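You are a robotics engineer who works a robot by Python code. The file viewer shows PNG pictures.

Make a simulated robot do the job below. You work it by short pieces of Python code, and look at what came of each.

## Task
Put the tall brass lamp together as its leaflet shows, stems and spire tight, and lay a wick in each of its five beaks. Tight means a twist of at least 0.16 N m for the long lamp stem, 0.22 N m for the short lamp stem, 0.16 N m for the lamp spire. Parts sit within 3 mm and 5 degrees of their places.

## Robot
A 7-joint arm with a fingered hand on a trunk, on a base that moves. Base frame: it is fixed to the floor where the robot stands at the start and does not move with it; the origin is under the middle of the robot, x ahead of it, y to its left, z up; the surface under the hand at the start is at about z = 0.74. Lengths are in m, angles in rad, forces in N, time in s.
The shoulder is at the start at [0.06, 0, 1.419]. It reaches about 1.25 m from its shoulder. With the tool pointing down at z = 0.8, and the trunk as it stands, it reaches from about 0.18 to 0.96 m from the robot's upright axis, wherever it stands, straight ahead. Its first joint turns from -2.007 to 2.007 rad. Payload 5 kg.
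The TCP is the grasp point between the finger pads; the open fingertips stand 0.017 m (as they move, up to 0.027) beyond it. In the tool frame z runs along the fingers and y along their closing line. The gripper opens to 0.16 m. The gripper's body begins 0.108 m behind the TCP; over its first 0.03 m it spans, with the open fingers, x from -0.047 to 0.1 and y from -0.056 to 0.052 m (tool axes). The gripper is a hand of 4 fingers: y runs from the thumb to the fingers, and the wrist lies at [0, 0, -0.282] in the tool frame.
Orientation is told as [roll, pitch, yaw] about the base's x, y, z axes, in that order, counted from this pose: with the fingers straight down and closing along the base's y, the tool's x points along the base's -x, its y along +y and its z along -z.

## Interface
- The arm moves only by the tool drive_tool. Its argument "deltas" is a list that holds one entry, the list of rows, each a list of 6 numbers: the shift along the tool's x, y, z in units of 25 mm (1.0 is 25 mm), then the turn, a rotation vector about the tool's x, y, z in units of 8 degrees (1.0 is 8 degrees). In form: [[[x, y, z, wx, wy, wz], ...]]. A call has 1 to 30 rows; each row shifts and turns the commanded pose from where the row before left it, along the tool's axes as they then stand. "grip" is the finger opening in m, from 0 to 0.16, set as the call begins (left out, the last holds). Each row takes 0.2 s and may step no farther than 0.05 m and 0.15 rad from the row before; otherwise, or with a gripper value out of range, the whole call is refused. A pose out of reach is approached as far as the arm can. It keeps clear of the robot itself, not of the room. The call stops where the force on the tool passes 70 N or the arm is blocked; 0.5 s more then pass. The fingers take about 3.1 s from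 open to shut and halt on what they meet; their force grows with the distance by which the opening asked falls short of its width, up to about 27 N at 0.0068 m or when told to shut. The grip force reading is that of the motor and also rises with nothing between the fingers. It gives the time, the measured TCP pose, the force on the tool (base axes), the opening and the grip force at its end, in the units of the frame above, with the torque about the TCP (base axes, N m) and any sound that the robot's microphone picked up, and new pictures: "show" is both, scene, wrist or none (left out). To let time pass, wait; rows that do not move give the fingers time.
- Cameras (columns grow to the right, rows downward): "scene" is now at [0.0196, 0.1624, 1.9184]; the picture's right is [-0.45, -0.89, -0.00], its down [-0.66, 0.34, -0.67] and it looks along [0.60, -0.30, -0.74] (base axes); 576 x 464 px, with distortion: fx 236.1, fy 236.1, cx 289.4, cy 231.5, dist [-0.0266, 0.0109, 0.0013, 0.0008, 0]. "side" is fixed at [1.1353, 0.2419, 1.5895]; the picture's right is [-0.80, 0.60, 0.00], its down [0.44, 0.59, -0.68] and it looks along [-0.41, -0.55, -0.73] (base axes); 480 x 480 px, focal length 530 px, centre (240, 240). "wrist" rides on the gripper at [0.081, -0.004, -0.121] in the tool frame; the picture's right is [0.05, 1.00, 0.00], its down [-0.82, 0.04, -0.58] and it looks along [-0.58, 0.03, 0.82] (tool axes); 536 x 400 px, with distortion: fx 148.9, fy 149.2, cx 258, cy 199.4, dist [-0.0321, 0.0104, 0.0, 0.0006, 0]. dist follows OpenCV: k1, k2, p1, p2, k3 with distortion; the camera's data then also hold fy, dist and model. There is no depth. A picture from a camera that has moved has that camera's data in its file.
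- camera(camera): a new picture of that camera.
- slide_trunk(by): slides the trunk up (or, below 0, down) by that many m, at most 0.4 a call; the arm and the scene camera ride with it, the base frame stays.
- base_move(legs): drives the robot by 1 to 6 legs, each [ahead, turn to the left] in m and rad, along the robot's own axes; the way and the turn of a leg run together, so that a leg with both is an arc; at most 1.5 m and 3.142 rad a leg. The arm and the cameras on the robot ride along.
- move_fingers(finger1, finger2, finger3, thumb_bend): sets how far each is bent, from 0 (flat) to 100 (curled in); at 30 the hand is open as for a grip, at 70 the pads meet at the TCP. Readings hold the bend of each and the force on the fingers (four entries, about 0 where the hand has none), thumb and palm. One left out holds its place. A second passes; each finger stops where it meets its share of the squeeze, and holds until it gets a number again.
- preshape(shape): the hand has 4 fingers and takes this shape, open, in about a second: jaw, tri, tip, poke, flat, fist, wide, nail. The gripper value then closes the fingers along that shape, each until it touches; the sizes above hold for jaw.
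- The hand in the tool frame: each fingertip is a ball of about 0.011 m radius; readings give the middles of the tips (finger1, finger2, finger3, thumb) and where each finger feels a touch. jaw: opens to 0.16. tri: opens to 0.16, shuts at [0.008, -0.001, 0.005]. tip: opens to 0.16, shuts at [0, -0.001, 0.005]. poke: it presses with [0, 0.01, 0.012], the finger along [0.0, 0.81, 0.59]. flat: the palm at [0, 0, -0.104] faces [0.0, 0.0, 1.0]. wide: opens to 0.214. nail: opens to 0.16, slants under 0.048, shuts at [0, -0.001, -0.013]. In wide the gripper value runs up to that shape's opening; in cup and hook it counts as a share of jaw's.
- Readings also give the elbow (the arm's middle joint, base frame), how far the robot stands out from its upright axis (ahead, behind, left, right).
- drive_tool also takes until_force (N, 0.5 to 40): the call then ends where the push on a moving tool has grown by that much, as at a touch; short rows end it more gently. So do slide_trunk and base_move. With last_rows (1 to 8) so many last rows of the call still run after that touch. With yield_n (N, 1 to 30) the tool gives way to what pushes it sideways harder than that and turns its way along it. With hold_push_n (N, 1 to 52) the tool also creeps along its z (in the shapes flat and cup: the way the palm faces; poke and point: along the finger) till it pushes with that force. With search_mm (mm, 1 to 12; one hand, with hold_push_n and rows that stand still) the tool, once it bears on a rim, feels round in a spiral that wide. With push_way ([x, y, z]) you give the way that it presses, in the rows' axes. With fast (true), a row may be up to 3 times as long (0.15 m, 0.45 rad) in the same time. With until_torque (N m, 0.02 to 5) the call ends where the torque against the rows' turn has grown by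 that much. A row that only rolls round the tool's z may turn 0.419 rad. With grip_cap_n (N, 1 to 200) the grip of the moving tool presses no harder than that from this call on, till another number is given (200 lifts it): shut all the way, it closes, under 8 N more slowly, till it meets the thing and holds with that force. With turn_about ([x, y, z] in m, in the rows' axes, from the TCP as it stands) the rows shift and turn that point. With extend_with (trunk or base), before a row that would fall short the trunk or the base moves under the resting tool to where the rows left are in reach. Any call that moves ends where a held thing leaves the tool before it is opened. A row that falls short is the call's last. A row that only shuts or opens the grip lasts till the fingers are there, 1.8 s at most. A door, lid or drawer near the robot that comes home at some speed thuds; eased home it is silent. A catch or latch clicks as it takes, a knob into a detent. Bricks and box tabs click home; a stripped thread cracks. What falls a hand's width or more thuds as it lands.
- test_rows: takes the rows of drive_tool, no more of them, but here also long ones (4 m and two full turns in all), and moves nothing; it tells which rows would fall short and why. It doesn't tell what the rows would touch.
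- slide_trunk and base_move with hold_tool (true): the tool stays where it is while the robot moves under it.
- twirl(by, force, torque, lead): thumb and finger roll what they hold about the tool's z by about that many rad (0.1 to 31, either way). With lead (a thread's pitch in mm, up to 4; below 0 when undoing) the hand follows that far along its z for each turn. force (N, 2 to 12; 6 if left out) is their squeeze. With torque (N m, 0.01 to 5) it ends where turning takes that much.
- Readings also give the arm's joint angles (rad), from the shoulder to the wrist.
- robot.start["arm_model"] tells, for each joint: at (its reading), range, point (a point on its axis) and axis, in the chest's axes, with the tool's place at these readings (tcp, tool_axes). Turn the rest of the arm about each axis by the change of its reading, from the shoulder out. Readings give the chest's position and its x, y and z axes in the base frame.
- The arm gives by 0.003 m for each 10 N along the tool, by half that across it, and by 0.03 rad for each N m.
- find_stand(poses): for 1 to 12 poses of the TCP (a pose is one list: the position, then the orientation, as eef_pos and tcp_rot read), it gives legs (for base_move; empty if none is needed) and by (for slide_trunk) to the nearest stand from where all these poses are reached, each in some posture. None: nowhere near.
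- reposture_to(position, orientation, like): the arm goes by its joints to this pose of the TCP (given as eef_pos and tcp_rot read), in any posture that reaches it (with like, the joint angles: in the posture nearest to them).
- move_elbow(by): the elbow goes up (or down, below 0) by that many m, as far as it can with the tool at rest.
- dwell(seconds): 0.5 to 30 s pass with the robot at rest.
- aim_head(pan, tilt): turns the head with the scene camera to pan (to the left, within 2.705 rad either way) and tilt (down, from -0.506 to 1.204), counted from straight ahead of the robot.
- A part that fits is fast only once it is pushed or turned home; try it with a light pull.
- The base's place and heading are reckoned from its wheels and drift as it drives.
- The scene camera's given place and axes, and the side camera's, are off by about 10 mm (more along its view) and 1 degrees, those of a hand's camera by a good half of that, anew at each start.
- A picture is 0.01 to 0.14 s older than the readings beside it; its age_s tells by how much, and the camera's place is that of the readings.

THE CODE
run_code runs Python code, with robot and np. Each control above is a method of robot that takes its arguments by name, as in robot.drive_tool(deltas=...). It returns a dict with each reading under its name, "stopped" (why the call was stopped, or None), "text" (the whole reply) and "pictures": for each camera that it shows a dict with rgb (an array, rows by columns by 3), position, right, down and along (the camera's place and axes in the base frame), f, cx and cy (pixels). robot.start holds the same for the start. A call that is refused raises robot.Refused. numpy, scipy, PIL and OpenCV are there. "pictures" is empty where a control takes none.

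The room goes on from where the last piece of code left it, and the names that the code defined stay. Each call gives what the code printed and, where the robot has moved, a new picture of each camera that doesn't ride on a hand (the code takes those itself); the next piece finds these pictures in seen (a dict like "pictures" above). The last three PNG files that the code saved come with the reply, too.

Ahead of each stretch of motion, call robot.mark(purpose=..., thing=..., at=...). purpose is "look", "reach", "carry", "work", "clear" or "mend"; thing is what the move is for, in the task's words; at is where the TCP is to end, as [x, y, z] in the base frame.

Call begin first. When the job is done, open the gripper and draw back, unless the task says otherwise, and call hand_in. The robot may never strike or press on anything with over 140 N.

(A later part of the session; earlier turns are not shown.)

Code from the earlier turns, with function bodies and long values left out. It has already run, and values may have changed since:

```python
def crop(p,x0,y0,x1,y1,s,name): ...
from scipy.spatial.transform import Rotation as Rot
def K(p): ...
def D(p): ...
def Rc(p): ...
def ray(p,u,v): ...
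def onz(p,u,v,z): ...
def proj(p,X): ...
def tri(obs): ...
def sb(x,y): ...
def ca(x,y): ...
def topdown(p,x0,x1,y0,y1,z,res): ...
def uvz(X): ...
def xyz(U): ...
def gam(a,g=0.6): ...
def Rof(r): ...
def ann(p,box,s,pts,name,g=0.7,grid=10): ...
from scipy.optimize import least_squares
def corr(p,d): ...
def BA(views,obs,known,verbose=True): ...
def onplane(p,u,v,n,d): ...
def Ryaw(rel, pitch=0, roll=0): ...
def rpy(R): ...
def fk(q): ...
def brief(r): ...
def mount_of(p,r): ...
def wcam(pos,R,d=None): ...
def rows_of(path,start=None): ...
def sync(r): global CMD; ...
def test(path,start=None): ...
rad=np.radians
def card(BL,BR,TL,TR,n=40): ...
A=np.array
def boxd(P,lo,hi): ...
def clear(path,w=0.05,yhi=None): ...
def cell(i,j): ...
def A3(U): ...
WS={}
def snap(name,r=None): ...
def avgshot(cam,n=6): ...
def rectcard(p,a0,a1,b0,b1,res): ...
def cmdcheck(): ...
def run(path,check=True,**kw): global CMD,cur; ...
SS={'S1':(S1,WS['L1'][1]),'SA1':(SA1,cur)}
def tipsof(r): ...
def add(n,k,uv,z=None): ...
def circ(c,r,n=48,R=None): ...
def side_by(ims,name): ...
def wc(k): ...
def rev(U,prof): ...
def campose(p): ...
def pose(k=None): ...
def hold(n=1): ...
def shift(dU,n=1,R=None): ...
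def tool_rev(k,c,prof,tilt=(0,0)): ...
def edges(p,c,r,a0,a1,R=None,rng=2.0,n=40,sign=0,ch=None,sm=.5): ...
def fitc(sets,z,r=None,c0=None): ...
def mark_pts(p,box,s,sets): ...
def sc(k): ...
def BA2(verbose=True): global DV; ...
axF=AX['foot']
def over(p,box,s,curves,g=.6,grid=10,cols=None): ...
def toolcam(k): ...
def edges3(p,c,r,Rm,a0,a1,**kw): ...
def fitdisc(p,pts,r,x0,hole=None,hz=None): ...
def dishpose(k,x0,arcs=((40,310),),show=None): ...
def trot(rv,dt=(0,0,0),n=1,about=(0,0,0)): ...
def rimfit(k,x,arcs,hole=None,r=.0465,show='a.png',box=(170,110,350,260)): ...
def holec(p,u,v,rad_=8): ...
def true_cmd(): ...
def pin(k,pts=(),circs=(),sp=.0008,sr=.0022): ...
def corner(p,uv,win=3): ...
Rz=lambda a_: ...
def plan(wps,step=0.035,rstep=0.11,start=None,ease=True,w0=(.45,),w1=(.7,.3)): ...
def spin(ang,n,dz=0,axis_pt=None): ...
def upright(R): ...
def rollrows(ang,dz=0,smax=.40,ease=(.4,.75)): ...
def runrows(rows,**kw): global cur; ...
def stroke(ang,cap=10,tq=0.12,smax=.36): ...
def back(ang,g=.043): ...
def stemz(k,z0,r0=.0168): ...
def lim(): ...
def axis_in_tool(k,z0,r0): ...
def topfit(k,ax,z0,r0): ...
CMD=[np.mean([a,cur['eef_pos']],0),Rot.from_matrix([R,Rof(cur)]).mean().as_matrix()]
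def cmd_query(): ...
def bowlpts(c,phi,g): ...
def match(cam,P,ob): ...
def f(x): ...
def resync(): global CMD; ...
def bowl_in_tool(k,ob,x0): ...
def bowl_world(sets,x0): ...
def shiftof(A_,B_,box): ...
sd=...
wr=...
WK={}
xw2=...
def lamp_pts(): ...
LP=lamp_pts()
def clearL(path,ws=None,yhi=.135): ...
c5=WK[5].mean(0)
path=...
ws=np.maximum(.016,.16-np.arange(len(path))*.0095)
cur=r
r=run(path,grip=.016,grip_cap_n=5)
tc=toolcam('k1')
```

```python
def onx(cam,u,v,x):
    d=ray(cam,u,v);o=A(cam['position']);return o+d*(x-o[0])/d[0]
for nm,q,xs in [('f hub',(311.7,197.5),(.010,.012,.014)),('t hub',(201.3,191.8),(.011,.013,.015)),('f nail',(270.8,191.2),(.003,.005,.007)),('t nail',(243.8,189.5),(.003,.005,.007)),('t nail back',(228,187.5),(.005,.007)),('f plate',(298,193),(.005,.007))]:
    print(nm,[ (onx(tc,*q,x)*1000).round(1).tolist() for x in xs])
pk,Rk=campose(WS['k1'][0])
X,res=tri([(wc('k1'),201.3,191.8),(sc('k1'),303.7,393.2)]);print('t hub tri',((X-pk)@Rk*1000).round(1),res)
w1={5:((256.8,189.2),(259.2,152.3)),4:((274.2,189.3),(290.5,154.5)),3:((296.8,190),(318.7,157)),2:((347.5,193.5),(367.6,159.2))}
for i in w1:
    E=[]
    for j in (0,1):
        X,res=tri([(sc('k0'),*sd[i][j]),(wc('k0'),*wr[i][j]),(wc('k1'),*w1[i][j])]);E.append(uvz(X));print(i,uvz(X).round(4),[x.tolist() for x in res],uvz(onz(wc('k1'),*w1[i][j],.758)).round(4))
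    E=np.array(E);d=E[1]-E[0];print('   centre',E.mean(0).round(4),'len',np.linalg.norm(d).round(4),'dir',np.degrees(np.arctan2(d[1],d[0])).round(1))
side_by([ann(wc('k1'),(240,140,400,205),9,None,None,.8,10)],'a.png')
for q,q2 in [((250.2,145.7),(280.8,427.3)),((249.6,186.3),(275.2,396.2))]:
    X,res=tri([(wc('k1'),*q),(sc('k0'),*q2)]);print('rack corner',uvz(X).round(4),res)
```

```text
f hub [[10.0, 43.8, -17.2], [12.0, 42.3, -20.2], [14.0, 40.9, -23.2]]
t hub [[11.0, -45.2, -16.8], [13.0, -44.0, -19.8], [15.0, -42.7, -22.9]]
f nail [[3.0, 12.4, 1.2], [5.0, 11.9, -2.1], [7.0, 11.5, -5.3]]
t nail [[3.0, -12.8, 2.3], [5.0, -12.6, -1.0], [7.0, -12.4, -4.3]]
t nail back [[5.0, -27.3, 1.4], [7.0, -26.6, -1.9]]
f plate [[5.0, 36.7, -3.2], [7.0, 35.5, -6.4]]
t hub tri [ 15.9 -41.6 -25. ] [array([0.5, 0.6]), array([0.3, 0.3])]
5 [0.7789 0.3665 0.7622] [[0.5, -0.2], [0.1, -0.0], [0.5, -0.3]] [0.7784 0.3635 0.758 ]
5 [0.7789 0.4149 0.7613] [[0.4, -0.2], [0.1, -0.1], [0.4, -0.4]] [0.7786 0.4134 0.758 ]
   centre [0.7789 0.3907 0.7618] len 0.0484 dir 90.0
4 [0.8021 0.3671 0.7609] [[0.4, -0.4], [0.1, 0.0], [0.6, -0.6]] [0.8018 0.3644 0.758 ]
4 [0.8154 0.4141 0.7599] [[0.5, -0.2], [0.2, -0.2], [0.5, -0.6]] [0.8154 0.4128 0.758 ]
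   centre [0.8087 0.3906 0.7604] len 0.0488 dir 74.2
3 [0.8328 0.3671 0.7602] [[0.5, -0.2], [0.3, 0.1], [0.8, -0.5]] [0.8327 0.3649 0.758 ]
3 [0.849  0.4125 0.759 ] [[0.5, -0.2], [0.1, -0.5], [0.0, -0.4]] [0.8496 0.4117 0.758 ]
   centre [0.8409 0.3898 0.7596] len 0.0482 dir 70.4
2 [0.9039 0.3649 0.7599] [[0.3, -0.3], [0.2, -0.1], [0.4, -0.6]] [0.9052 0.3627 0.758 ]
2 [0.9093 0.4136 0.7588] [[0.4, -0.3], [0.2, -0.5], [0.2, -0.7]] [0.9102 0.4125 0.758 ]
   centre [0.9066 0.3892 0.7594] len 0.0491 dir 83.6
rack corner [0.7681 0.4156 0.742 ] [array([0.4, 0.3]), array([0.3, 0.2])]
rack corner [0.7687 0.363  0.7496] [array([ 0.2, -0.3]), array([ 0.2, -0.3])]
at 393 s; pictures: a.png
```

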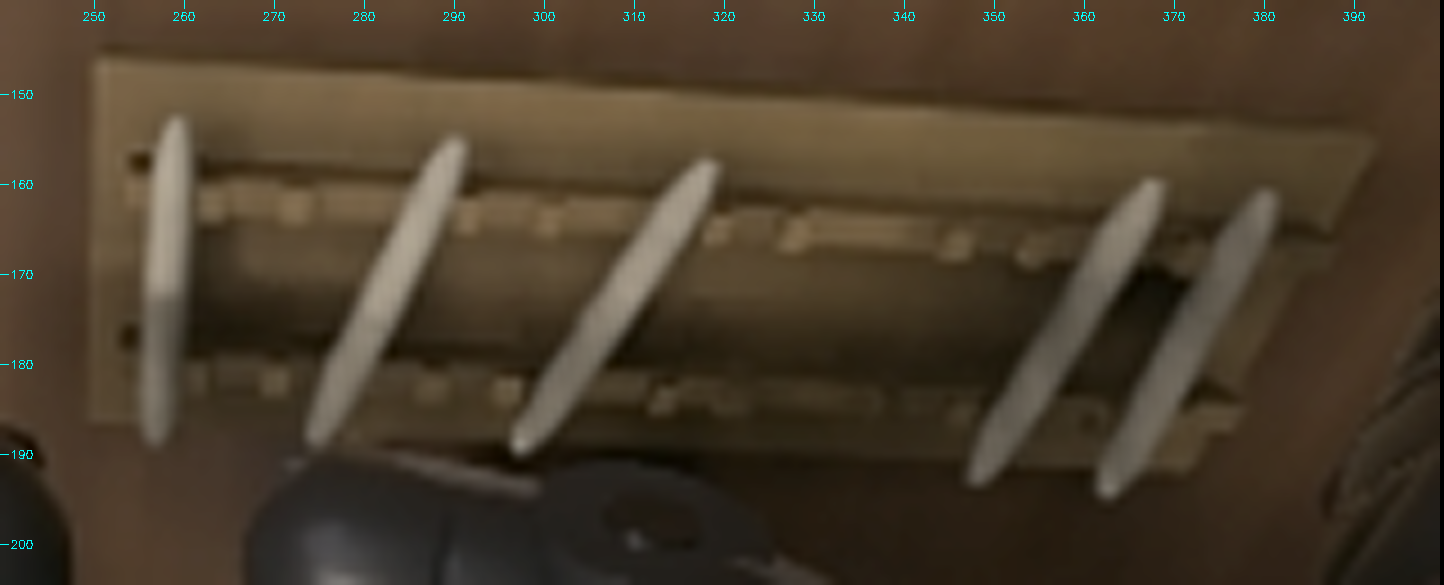

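```python
ims=[ann(sc('k0'),(165,400,205,448),14,None,None,.8,5),ann(sc('k0'),(250,390,290,438),14,None,None,.8,5)]
side_by(ims,'a.png')
ims=[ann(wc('k0'),(245,3,285,51),14,None,None,.8,5),ann(wc('k0'),(240,72,280,120),14,None,None,.8,5)]
side_by(ims,'b.png')
side_by([ann(wc('sp5'),(305,155,360,212),12,None,None,.9,5),ann(wc('k1'),(243,140,298,197),12,None,None,.8,5)],'c.png')
print(list(WS))
```

```text
['W1', 'L1', 'L2', 'L3', 'A1', 'A2', 'A3', 'F1', 'F2', 'F3', 'F4', 'D1', 'D2', 'D3', 'D4', 'D5', 'D6', 'D7', 'D8', 'D9', 'D10', 'D11', 'D12', 'D13', 'D14', 'D15', 'B0', 'B1', 'B2', 'B3', 'B4', 'B5', 'B6', 'B7', 'B8', 'B9', 'B10', 'B11', 'O1', 'O2', 'O3', 'O4', 'O5', 'O6', 'O7', 'P1', 'P2', 'P3', 'P4', 'P5', 'sp0', 'sp1', 'sp2', 'sp3', 'sp4', 'sp5', 'k0', 'k1']
at 393 s; pictures: a.png, b.png, c.png
```

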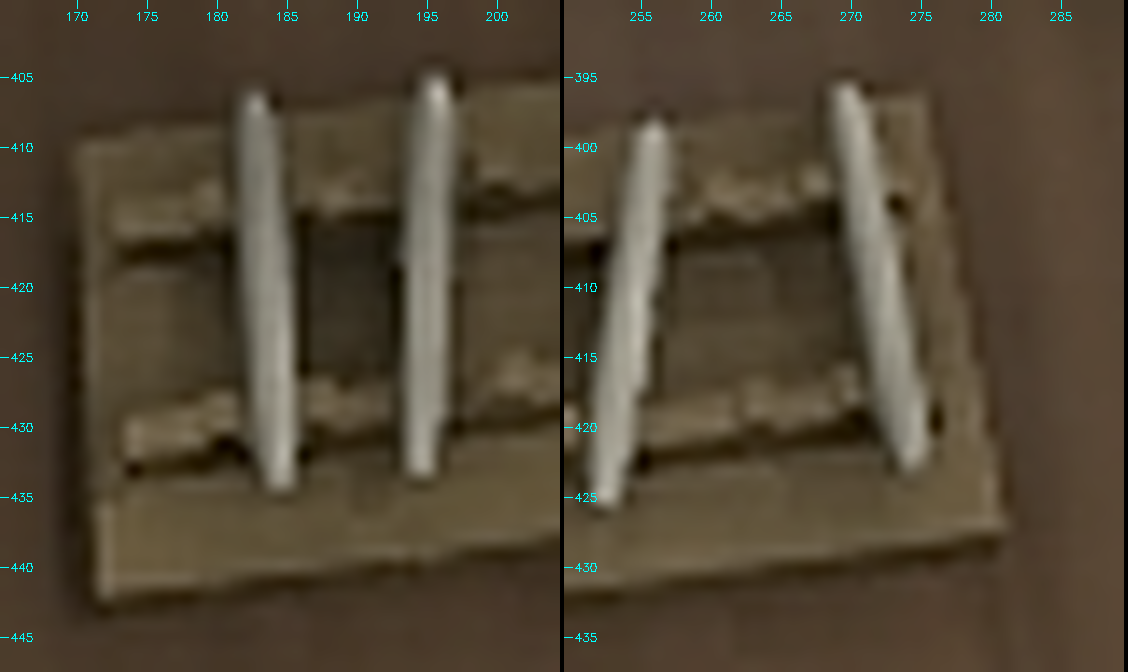

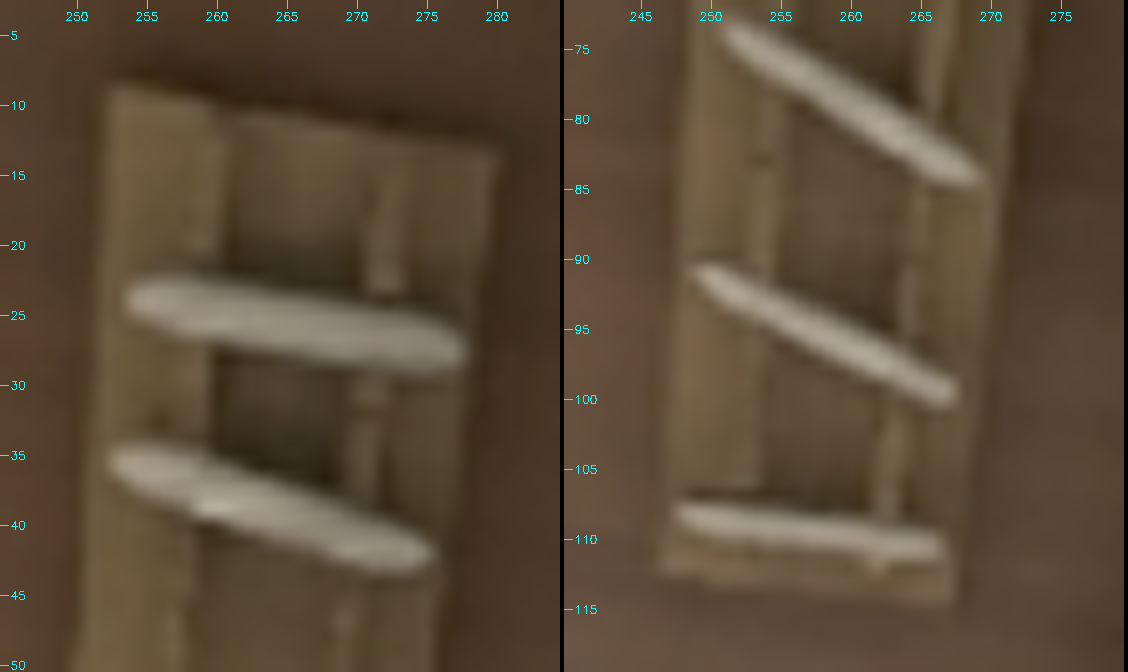

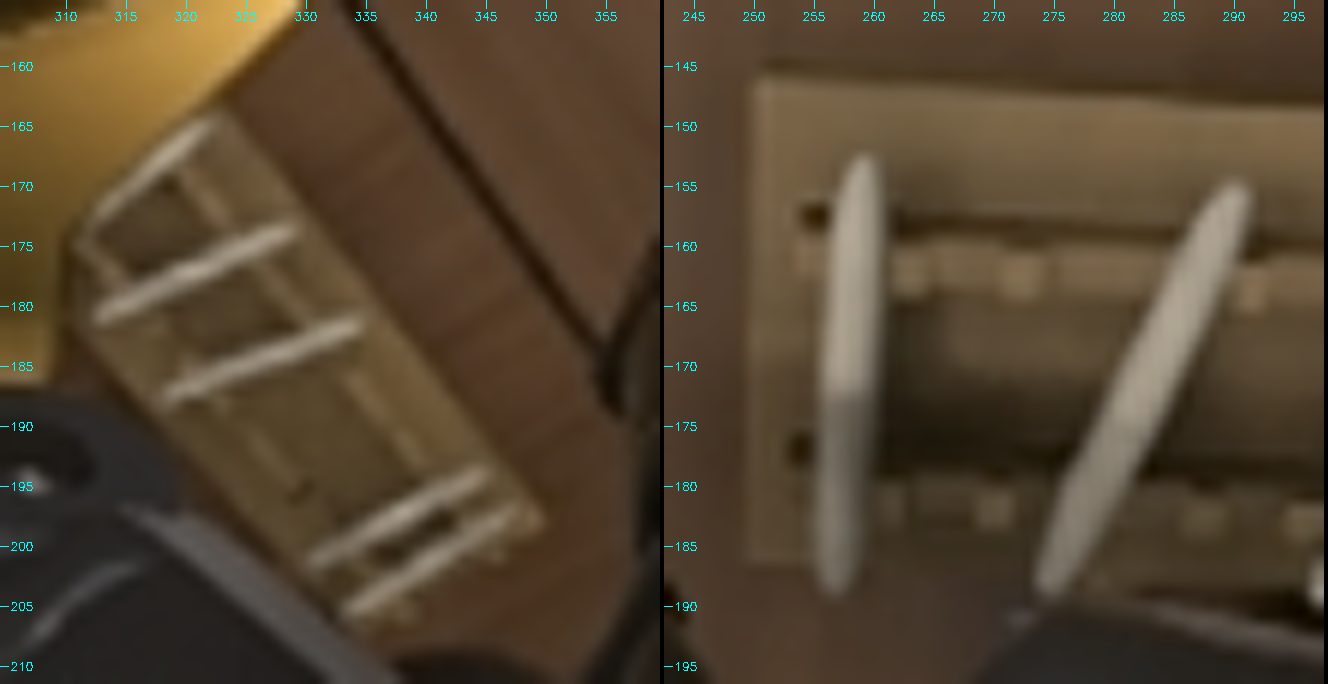

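```python
obs={'side':{'c0':(169.9,409.4),'c1':(171.4,442.3),'c2':(280.9,427.2),'c3':(275.4,396.0)},
 'k0':{'c0':(280.3,13.2),'c1':(252.3,8.5),'c2':(246.2,112.6),'c3':(267.5,114.8)},
 'k1':{'c1':(392.3,154.7),'c2':(250.1,145.7),'c3':(249.4,186.4),'c0':(371.5,191.8)},
 'sp5':{'c1':(350.2,198)}}
for i in sd:
    for j in (0,1):
        obs['side']['w%d%d'%(i,j)]=sd[i][j];obs['k0']['w%d%d'%(i,j)]=wr[i][j]
        if i in w1: obs['k1']['w%d%d'%(i,j)]=w1[i][j]
obs['k1'].update({'w10':(362.2,194.7),'w11':(380.5,160.5)})
obs['sp5'].update({'w40':(312.3,181.2),'w41':(329.4,173.3),'w30':(317.8,187.9),'w31':(334.7,181.3),'w20':(330,201.6),'w21':(345.3,193.6),'w10':(333,205.6),'w11':(347.5,196.6),'w51':(322.8,164.3)})
cams={'side':sc('k0'),'k0':wc('k0'),'k1':wc('k1'),'sp5':wc('sp5')}
names=['c0','c1','c2','c3']+['w%d%d'%(i,j) for i in range(1,6) for j in (0,1)]
X0=np.array([[.95,.36],[.95,.416],[.768,.416],[.768,.361]]+[WK[i][j][:2] for i in range(1,6) for j in (0,1)])
def adj(c,d):
    c=dict(c);Q=Rot.from_rotvec(d[3:]).as_matrix();c['position']=A(c['position'])+d[:3]
    for k in ('right','down','along'): c[k]=Q@A(c[k])
    return c
def resf(x):
    zp,zw=x[:2];P=np.c_[x[2:30].reshape(-1,2),[zp]*4+[zw]*10];o=[]
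    for n,(k,c) in enumerate(cams.items()):
        d=x[30+6*n:36+6*n];cc=adj(c,d);nn=list(obs[k])
        o.append(((proj(cc,xyz(P[[names.index(q) for q in nn]]))-A([obs[k][q] for q in nn]))/.3).ravel());o.append(d/A([.001]*3+[.003]*3)*(2 if k=='side' else 1))
    return np.concatenate(o)
s=least_squares(resf,np.r_[.745,.758,X0.ravel(),np.zeros(24)],x_scale=.001)
C=np.linalg.inv(s.jac.T@s.jac);print('zp,zw',s.x[:2].round(4),np.sqrt(np.diag(C))[:2].round(4),'diff',(s.x[1]-s.x[0]).round(4),'rms',s.fun.std().round(2))
P=s.x[2:30].reshape(-1,2);print(P[:4].round(4))
for i in range(5):
    E=P[4+2*i:6+2*i];d=E[1]-E[0];WK[i+1]=np.c_[E,[s.x[1]]*2];print(i+1,E.mean(0).round(4),np.linalg.norm(d).round(4),np.degrees(np.arctan2(d[1],d[0])).round(1))
print([ (uvz(s.x[30+6*n:33+6*n])*1000).round(1) for n in range(4)])
ck1=adj(cams['k1'],s.x[42:48])
for q in [(280,158.3),(280,160.3),(280,163.5),(280,178.8),(280,180.2),(280,183.5)]: print(q,[uvz(onz(ck1,*q,z)).round(4)[1] for z in (s.x[0],s.x[1]-.003)])
for q in [(256,168),(260.4,168)]: print(uvz(onz(ck1,*q,s.x[1])).round(4))
```

```text
zp,zw [0.748  0.7601] [0.0013 0.0012] diff 0.0121 rms 0.49
[[0.9483 0.3618]
 [0.948  0.4175]
 [0.7686 0.4177]
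 [0.7687 0.3619]]
1 [0.9256 0.3886] 0.0491 90.2
2 [0.9068 0.3893] 0.0491 84.1
3 [0.8412 0.3897] 0.0486 70.7
4 [0.8091 0.3903] 0.0491 74.3
5 [0.7793 0.39  ] 0.049 89.8
[array([-0.1, -0.1, -0.1]), array([ 0.2, -0.2,  0.6]), array([ 0.8,  0.1, -0.5]), array([-0.7,  0.5,  0.2])]
(280, 158.3) [np.float64(0.4045), np.float64(0.4077)]
(280, 160.3) [np.float64(0.4019), np.float64(0.4052)]
(280, 163.5) [np.float64(0.3977), np.float64(0.4012)]
(280, 178.8) [np.float64(0.376), np.float64(0.3807)]
(280, 180.2) [np.float64(0.3739), np.float64(0.3786)]
(280, 183.5) [np.float64(0.3688), np.float64(0.3738)]
[0.7767 0.3952 0.7601]
[0.7821 0.3955 0.7601]
at 393 s; pictures: none, as the robot has not moved
```

```python
def ontz(cam,q,z):
    d=ray(cam,*q);o=A(cam['position']);return o+d*(z-o[2])/d[2]
def wick_in_tool(k,e0,e1,L=.0492):
    # wick level in the world, ends seen at pixels e0,e1 -> depth from its length
    cam=toolcam(k);Rk=campose(WS[k][0])[1];n=Rk.T@A([0,0,-1.]);o=A(cam['position'])
    d0,d1=ray(cam,*e0),ray(cam,*e1);a_,b_=d0/(d0@n),d1/(d1@n);h=L/np.linalg.norm(a_-b_)
    P0,P1=o+a_*h,o+b_*h;print('ends mm',(P0*1000).round(1),(P1*1000).round(1),'centre',((P0+P1)*500).round(1));return P0,P1
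resync();print(uvz(CMD[0]))
for i in (5,4,3):
    P0,P1=wick_in_tool('k1',*w1[i]);print(uvz(CMD[0]+CMD[1]@(P0+P1)/2))
    for z in (.052,.055): print(z,(ontz(tc,w1[i][0],z)+ontz(tc,w1[i][1],z))*500)
t5=toolcam('sp5');print('tip shape hubs',onx(t5,307.3,192.5,.012)*1000,onx(t5,212.7,190.3,.014)*1000)
```

```text
[0.7787 0.3906 0.8119]
ends mm [-26.7   0.8  52.7] [22.5  1.2 52.6] centre [-2.1  1.  52.7]
[0.7797 0.3885 0.7593]
0.052 [-1.8159  0.9996 52.    ]
0.055 [-3.2018  1.0963 55.    ]
ends mm [-25.3  23.8  51.9] [22.  37.2 51.9] centre [-1.6 30.5 51.9]
[0.8092 0.389  0.7601]
0.052 [-1.6831 30.5548 52.    ]
0.055 [-3.0666 31.1772 55.    ]
ends mm [-25.8  54.6  53.4] [20.4 71.4 53.4] centre [-2.7 63.  53.4]
[0.8417 0.3879 0.7586]
0.052 [-2.0549 62.4399 52.    ]
0.055 [-3.4451 63.6295 55.    ]
tip shape hubs [ 12.      40.8082 -13.0239] [ 14.     -35.3789 -18.628 ]
at 393 s; pictures: scene, side
```

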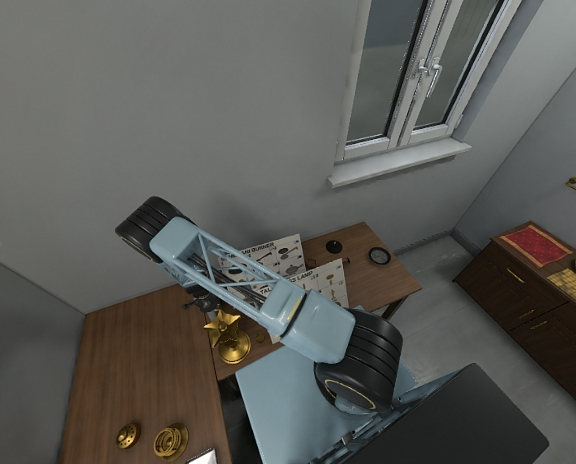

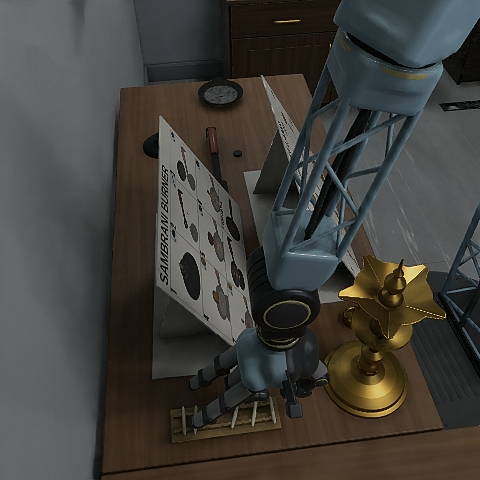

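```python
G=A([0,-.0005,.001])
Wc=A([.7797,.3888,.759]);Rg=Ryaw(rad(-90),rad(4))
tgt=Wc-uvz(Rg@G);print(tgt,uvz(Rg[:,2]),uvz(Rg@A([0,.1235,-.013]))+tgt)
path=plan([(tgt+[0,0,.02],Rg),(tgt,Rg)],step=.008)
clear(path,.012,yhi=.135);clearL(path)
robot.mark(purpose='reach',thing='wick',at=A3(tgt))
r=run(path,grip=.012,until_force=3);print(r['fingertips'],r['touch'],r['finger forces'])
SS['k2']=(avgshot('side'),cur);WS['k2']=(avgshot('wrist',10),cur)
pose('k2')
side_by([ann(wc('k2'),(190,150,340,232),9,None,None,.55,10)],'a.png')
```

```text
[0.7801 0.3888 0.76  ] [ 0.0698  0.     -0.9976] [0.9024 0.3888 0.7816]
leaflet mm [46 45 44 44 43 43 43 43 43] wall min 160
lamp mm [28 26 23 20 16 15 15 14 14]
t 395.9 stop None uvz [0.7815 0.3888 0.7595] yawrel -89.8 zaxis [ 0.072  0.    -0.997] F [-0.7, -0.4, -0.5] T [0.01, -0.01, -0.01] w 0.0121 ff 0.1 q [-0.6   1.35 -0.1   1.67  0.71  0.09 -0.07]
  err mm [ 1.3 -0.  -0.5] rot [ 0.    -0.002  0.004]
  TEXT ["joints allow a turn about the tool's z of: [3.491, -4.712]"]
Traceback (most recent call last):
  File "code106", line 7, in <module>
    r=run(path,grip=.012,until_force=3);print(r['fingertips'],r['touch'],r['finger forces'])
                                                              ~^^^^^^^^^
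KeyError: 'touch'
at 396 s; pictures: scene, side
```

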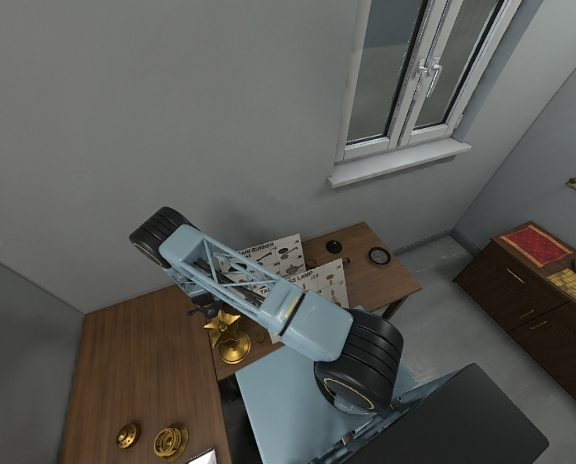

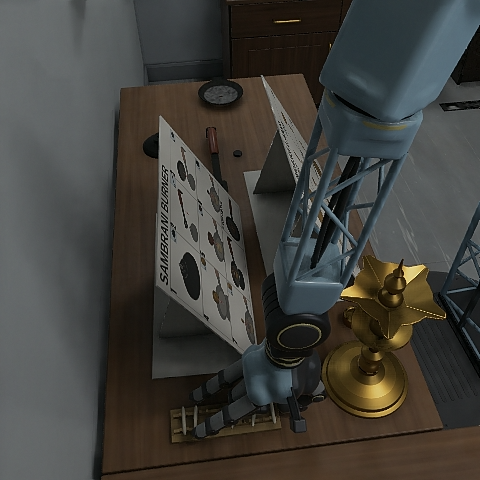

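```python
print(cur['fingertips'],cur['finger forces'])
SS['k2']=(avgshot('side'),cur);WS['k2']=(avgshot('wrist',10),cur)
pose('k2')
side_by([ann(wc('k2'),(190,150,340,232),9,None,None,.55,10)],'a.png')
side_by([ann(wc('k2'),(280,150,440,240),8,None,None,.55,10)],'b.png')
```

```text
[[0.0305, 0.1236, -0.0133], [-0.0004, 0.0164, -0.0121], [-0.0303, 0.1223, -0.013], [-0.0003, -0.0195, -0.0143]] [0.0, 0.0, 0.0, 0.1, 0.1, 0.0]
campose [0.78   0.3902 0.7589] z [ 0.071   0.0005 -0.9975] vs CMD [-0.1  1.4 -1.2] [ 0.0003 -0.0012  0.0025]
at 396 s; pictures: a.png, b.png
```

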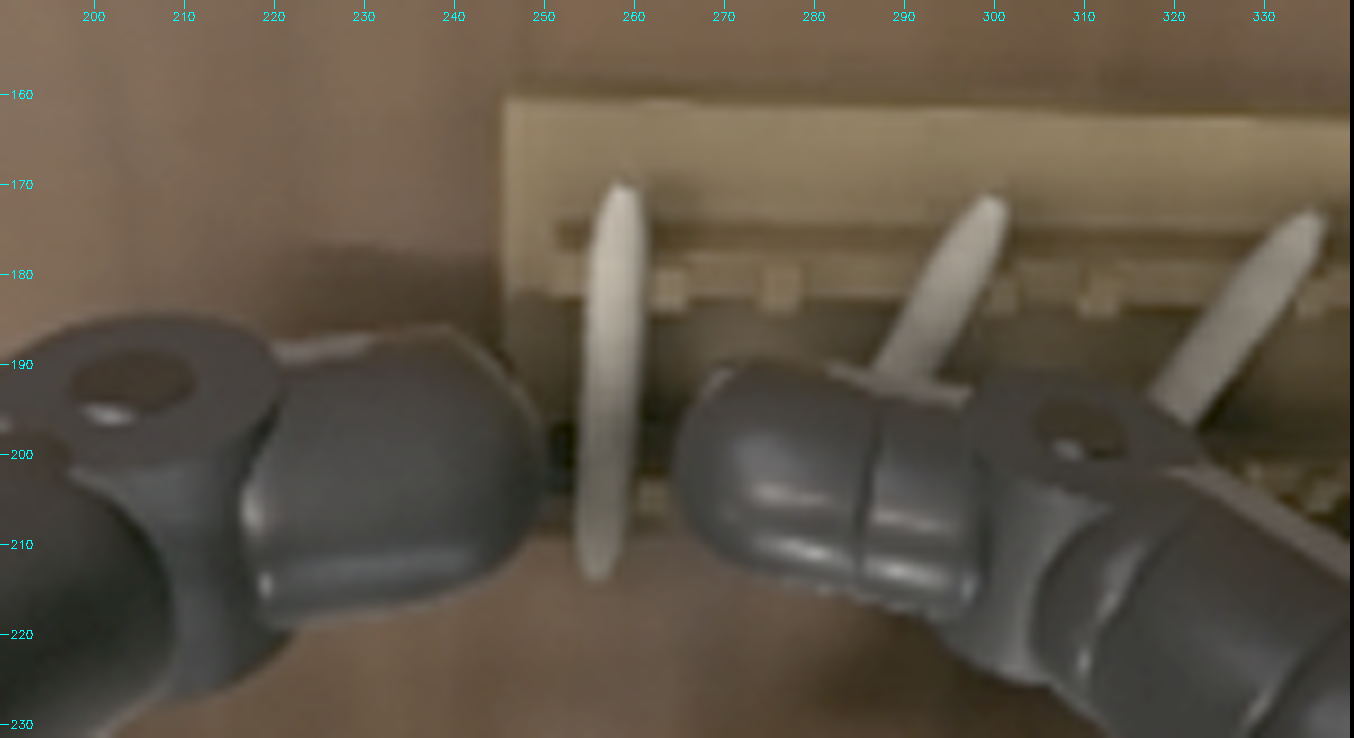

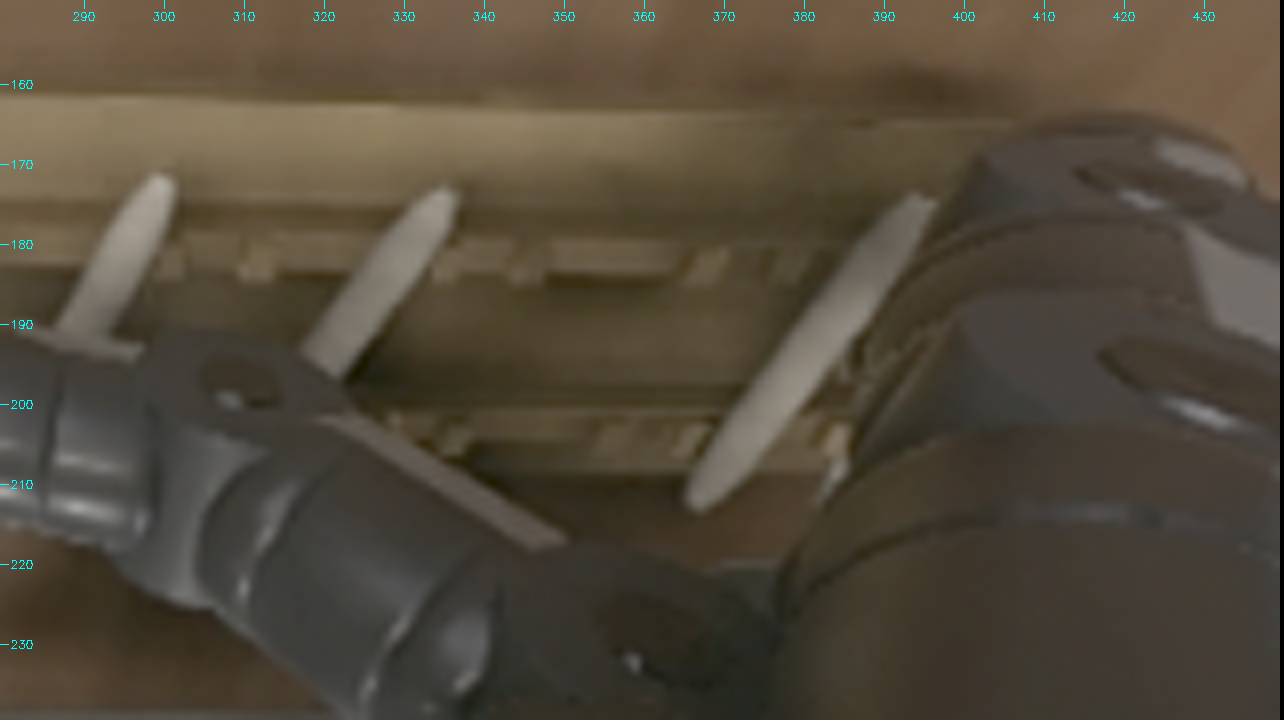

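```python
P0,P1=wick_in_tool('k2',(255.7,214.2),(258.8,169.7))
print(uvz(CMD[0]+CMD[1]@(P0+P1)/2))
def camat(k,p,R):
    t=dict(toolcam(k));t['position']=p+R@A(t['position'])
    for n in ('right','down','along'): t[n]=R@A(t[n])
    return t
ca=camat('k1',xyz([.7787,.3906,.8119]),Ryaw(rad(-90)));cb=camat('k2',*CMD)
for a_,b_ in [(w1[5][0],(255.7,214.2)),(w1[5][1],(258.8,169.7)),(w1[4][1],(300,171)),(w1[3][1],(335.8,172.7)),(w1[2][0],(366,213.4)),((250.1,145.7),(245.5,160.3))]:
    X,res=tri([(ca,*a_),(cb,*b_)]);print(uvz(X).round(4),((X-CMD[0])@CMD[1]*1000).round(1),res)
```

```text
ends mm [-24.7  -0.5  -0.1] [24.5 -0.  -0. ] centre [-0.1 -0.3 -0.1]
[0.7799 0.3887 0.7601]
[0.7795 0.3652 0.7613] [-23.6  -0.6  -1.4] [array([ 0., -0.]), array([-0.,  0.])]
[0.7799 0.4137 0.7611] [24.9 -0.1 -1.1] [array([ 0.1, -0. ]), array([-0.1,  0. ])]
[0.8159 0.4128 0.7603] [24.  35.7  2.2] [array([ 0. , -0.1]), array([-0.1,  0.1])]
[0.8493 0.4118 0.7604] [23.  69.   4.5] [array([ 0.1, -0.1]), array([-0.1,  0.2])]
[0.9024 0.3646 0.7618] [-24.2 122.1   6.8] [array([-0.,  0.]), array([ 0., -0.])]
[0.769  0.4172 0.7493] [ 28.4 -11.8   9.9] [array([-0.,  0.]), array([ 0., -0.])]
at 396 s; pictures: none, as the robot has not moved
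```

```python
r=run(hold(1),grip=0.0,grip_cap_n=5);print(r['fingertips'],r.get('touch'),r['finger forces'],r['bend'])
WS['k3']=(avgshot('wrist',10),cur)
side_by([ann(wc('k3'),(190,150,340,232),9,None,None,.55,10)],'a.png')
```

```text
t 397.1 stop None uvz [0.7815 0.3887 0.7598] yawrel -89.8 zaxis [ 0.072  0.    -0.997] F [0.0, -0.5, 1.0] T [0.01, 0.02, 0.03] w 0.0004 ff 5.2 q [-0.6   1.35 -0.1   1.67  0.71  0.09 -0.07]
  err mm [ 1.4 -0.1 -0.2] rot [ 0.    -0.002  0.004]
  TEXT ['mean force: [-0.01, 0.26, 0.18]', "joints allow a turn about the tool's z of: [3.491, -4.712]"]
[[0.0294, 0.1202, -0.01], [-0.0006, 0.0077, -0.0099], [-0.0295, 0.1206, -0.0105], [0.0002, -0.012, -0.0137]] None [0.1, 0.0, 0.0, 0.0, 0.0, 0.1] [5.0, 75.0, 5.0, 85.0]
at 397 s; pictures: scene, side, a.png
```

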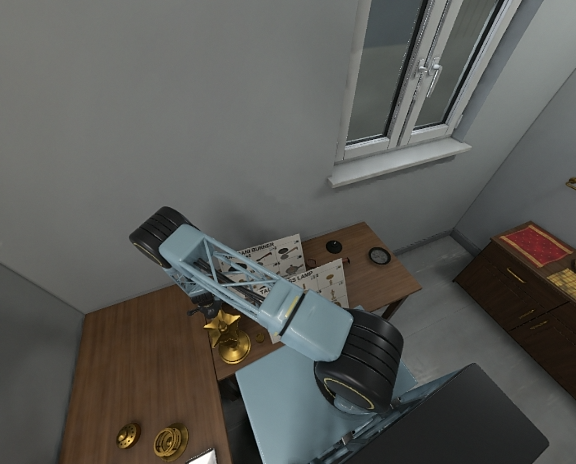

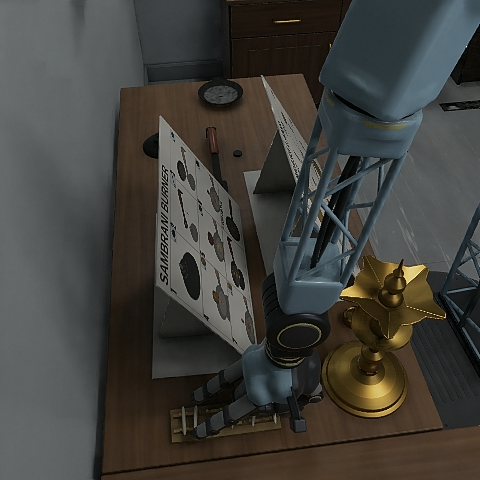

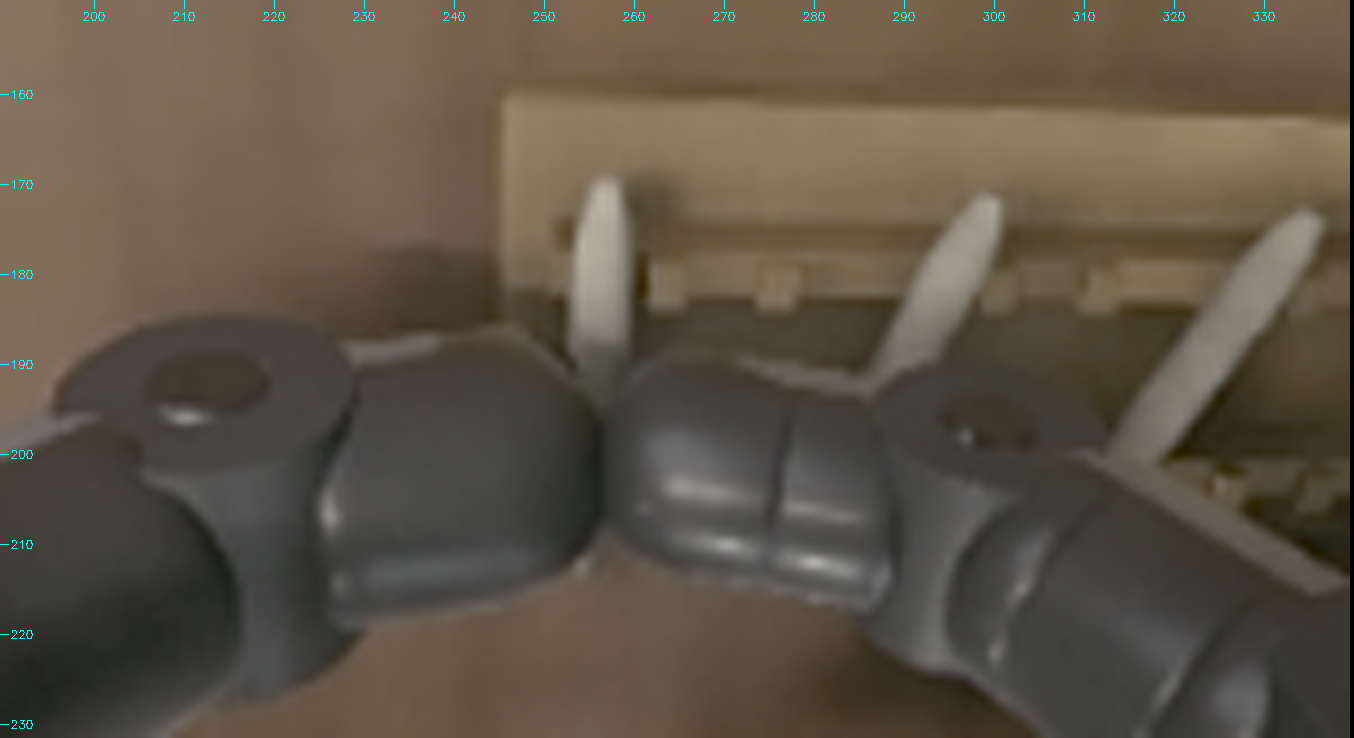

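```python
r=run(hold(2),grip=0.0,grip_cap_n=200);print(r['fingertips'],r.get('touch'),r['finger forces'],r['bend'])
WS['k4']=(avgshot('wrist',12),cur)
side_by([ann(wc('k3'),(235,160,280,225),14,None,None,.5,5),ann(wc('k4'),(235,160,280,225),14,None,None,.5,5)],'a.png')
```

```text
t 398.0 stop None uvz [0.7815 0.3887 0.7599] yawrel -89.8 zaxis [ 0.072  0.    -0.997] F [0.3, 1.0, -0.3] T [0.02, 0.01, -0.02] w 0.0004 ff 9.5 q [-0.6   1.35 -0.1   1.67  0.71  0.09 -0.07]
  err mm [ 1.4 -0.1 -0.1] rot [ 0.    -0.002  0.004]
  TEXT ['mean force: [-0.13, 0.23, 0.95]', "joints allow a turn about the tool's z of: [3.491, -4.712]"]
[[0.03, 0.1151, -0.0069], [-0.0008, 0.0069, -0.0118], [-0.0301, 0.1139, -0.0069], [0.0002, -0.012, -0.0137]] None [0.1, 0.0, 0.0, 0.0, 0.0, 0.1] [9.0, 75.0, 11.0, 85.0]
at 398 s; pictures: scene, side, a.png
```

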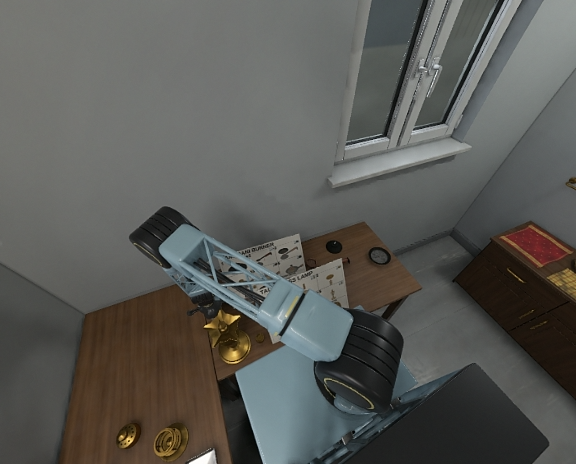

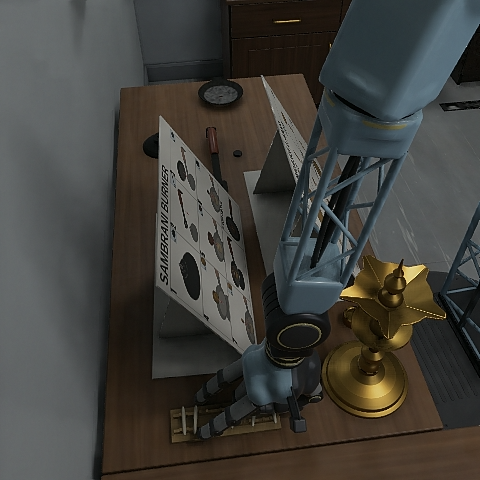

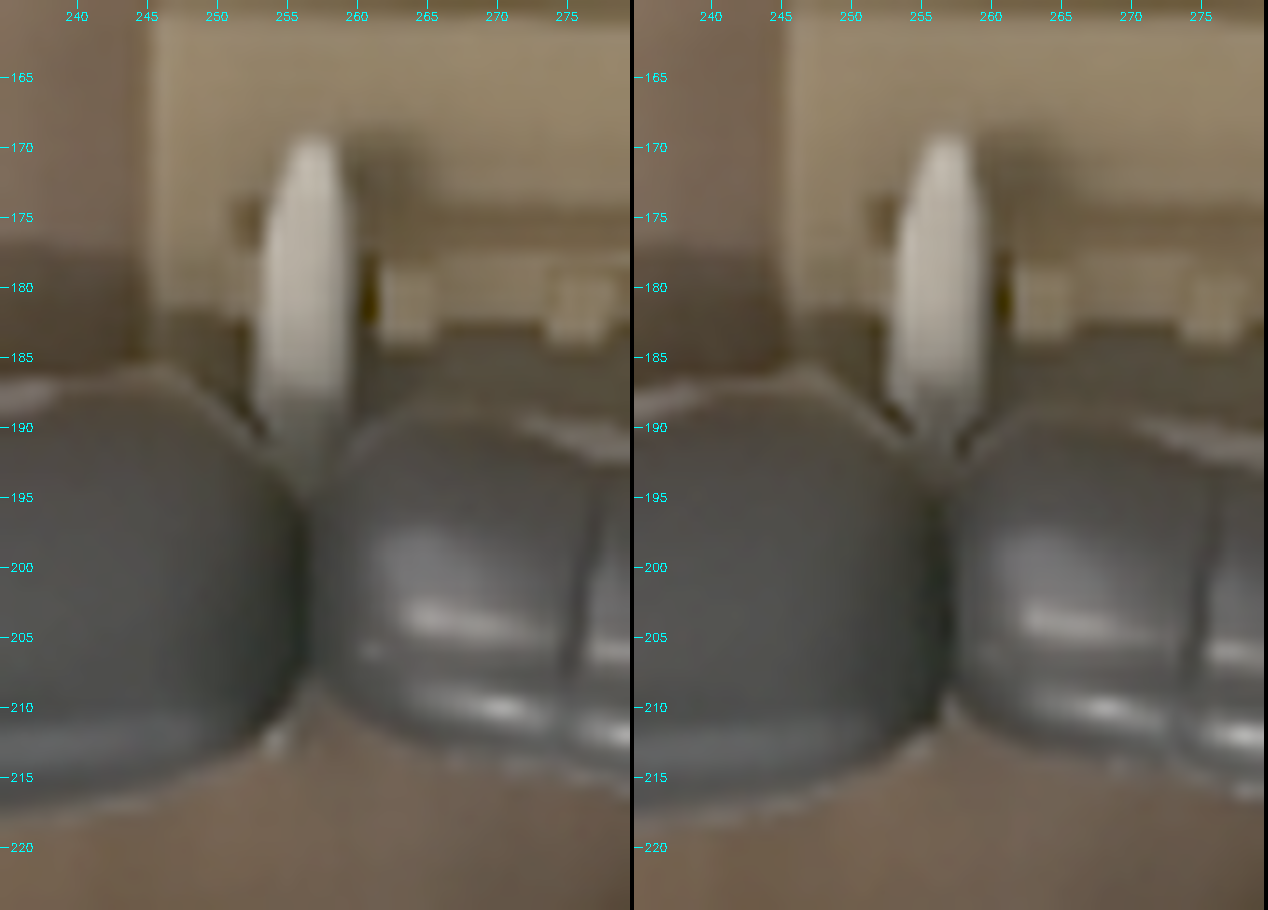

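```python
robot.mark(purpose='mend',thing='wick',at=A3(uvz(CMD[0])+[-.0008,0,-.0045]))
r=run(hold(2)+shift([-.0008,0,-.0045],3),grip=.012,until_force=2.5);print(r['fingertips'],r.get('touch'),r['finger forces'],r['bend'])
WS['k5']=(avgshot('wrist',10),cur)
side_by([ann(wc('k5'),(215,155,345,225),10,None,None,.5,5)],'a.png')
```

```text
t 400.1 stop None uvz [0.7796 0.3891 0.7552] yawrel -89.8 zaxis [ 0.072  0.    -0.997] F [0.5, -0.7, 0.3] T [0.0, -0.04, -0.02] w 0.012 ff 0.1 q [-0.59  1.36 -0.1   1.66  0.71  0.09 -0.07]
  err mm [ 0.2  0.3 -0.3] rot [ 0.    -0.002  0.004]
  TEXT ["joints allow a turn about the tool's z of: [3.665, -4.712]"]
[[0.0304, 0.1249, -0.0152], [0.0004, 0.0171, -0.0105], [-0.0298, 0.1244, -0.0142], [-0.0003, -0.0189, -0.0134]] None [0.1, 0.0, 0.0, 0.0, 0.0, 0.0] [2.0, 72.0, 2.0, 58.0]
at 400 s; pictures: scene, side, a.png
```

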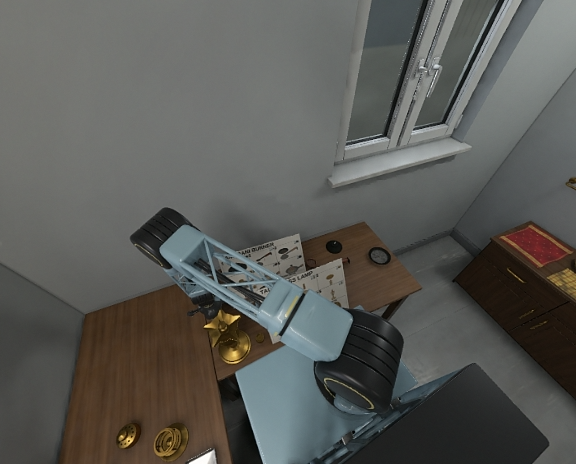

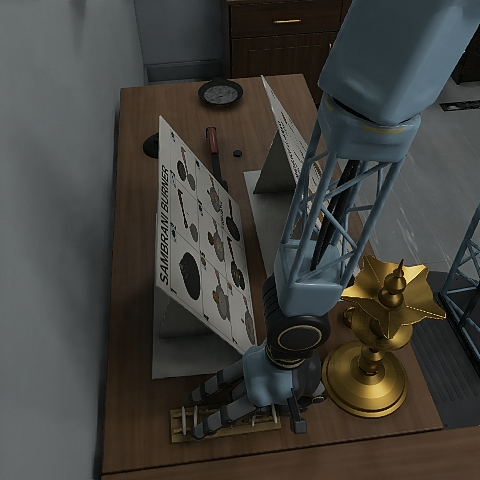

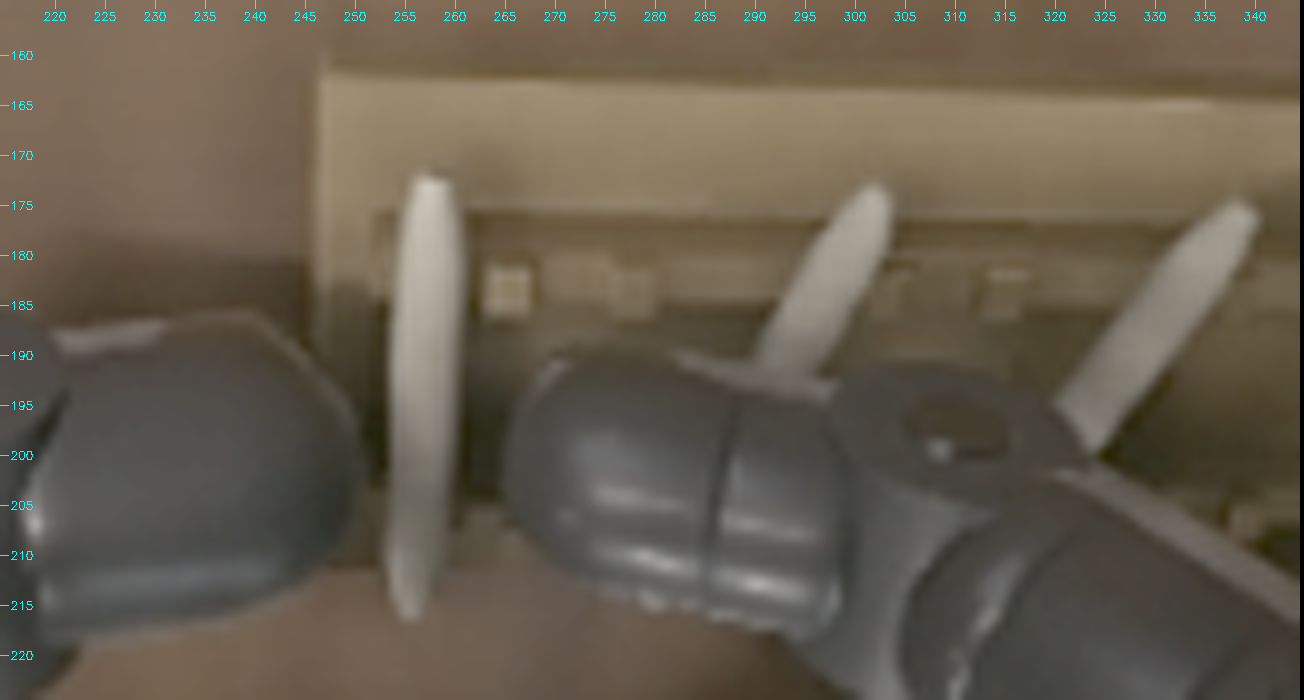

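```python
robot.mark(purpose='reach',thing='wick',at=A3(uvz(CMD[0])))
r=run(hold(2),grip=0.0,grip_cap_n=5);print(r['fingertips'],r.get('touch'),r['finger forces'],r['bend'])
WS['k6']=(avgshot('wrist',10),cur)
side_by([ann(wc('k6'),(215,155,345,225),10,None,None,.5,5)],'a.png')
```

```text
t 401.5 stop None uvz [0.7798 0.389  0.7553] yawrel -89.8 zaxis [ 0.072  0.    -0.997] F [-0.5, 0.0, 0.9] T [-0.02, -0.01, 0.03] w 0.0001 ff 5.4 q [-0.59  1.36 -0.1   1.66  0.71  0.09 -0.07]
  err mm [ 0.4  0.2 -0.2] rot [ 0.    -0.002  0.004]
  TEXT ['mean force: [0.03, 0.06, 0.29]', 'touch: [-, [0.0004, 0.0009, -0.0037], -, [-0.0002, -0.0035, -0.0054]]', "joints allow a turn about the tool's z of: [3.665, -4.712]"]
[[0.0297, 0.1176, -0.0082], [0.0002, 0.0091, -0.0122], [-0.0303, 0.1168, -0.0073], [0.0002, -0.0134, -0.0126]] [None, [0.0004, 0.0009, -0.0037], None, [-0.0002, -0.0035, -0.0054]] [0.0, 4.3, 0.1, 0.0, 4.2, 0.0] [8.0, 75.0, 8.0, 85.0]
at 401 s; pictures: scene, side, a.png
```

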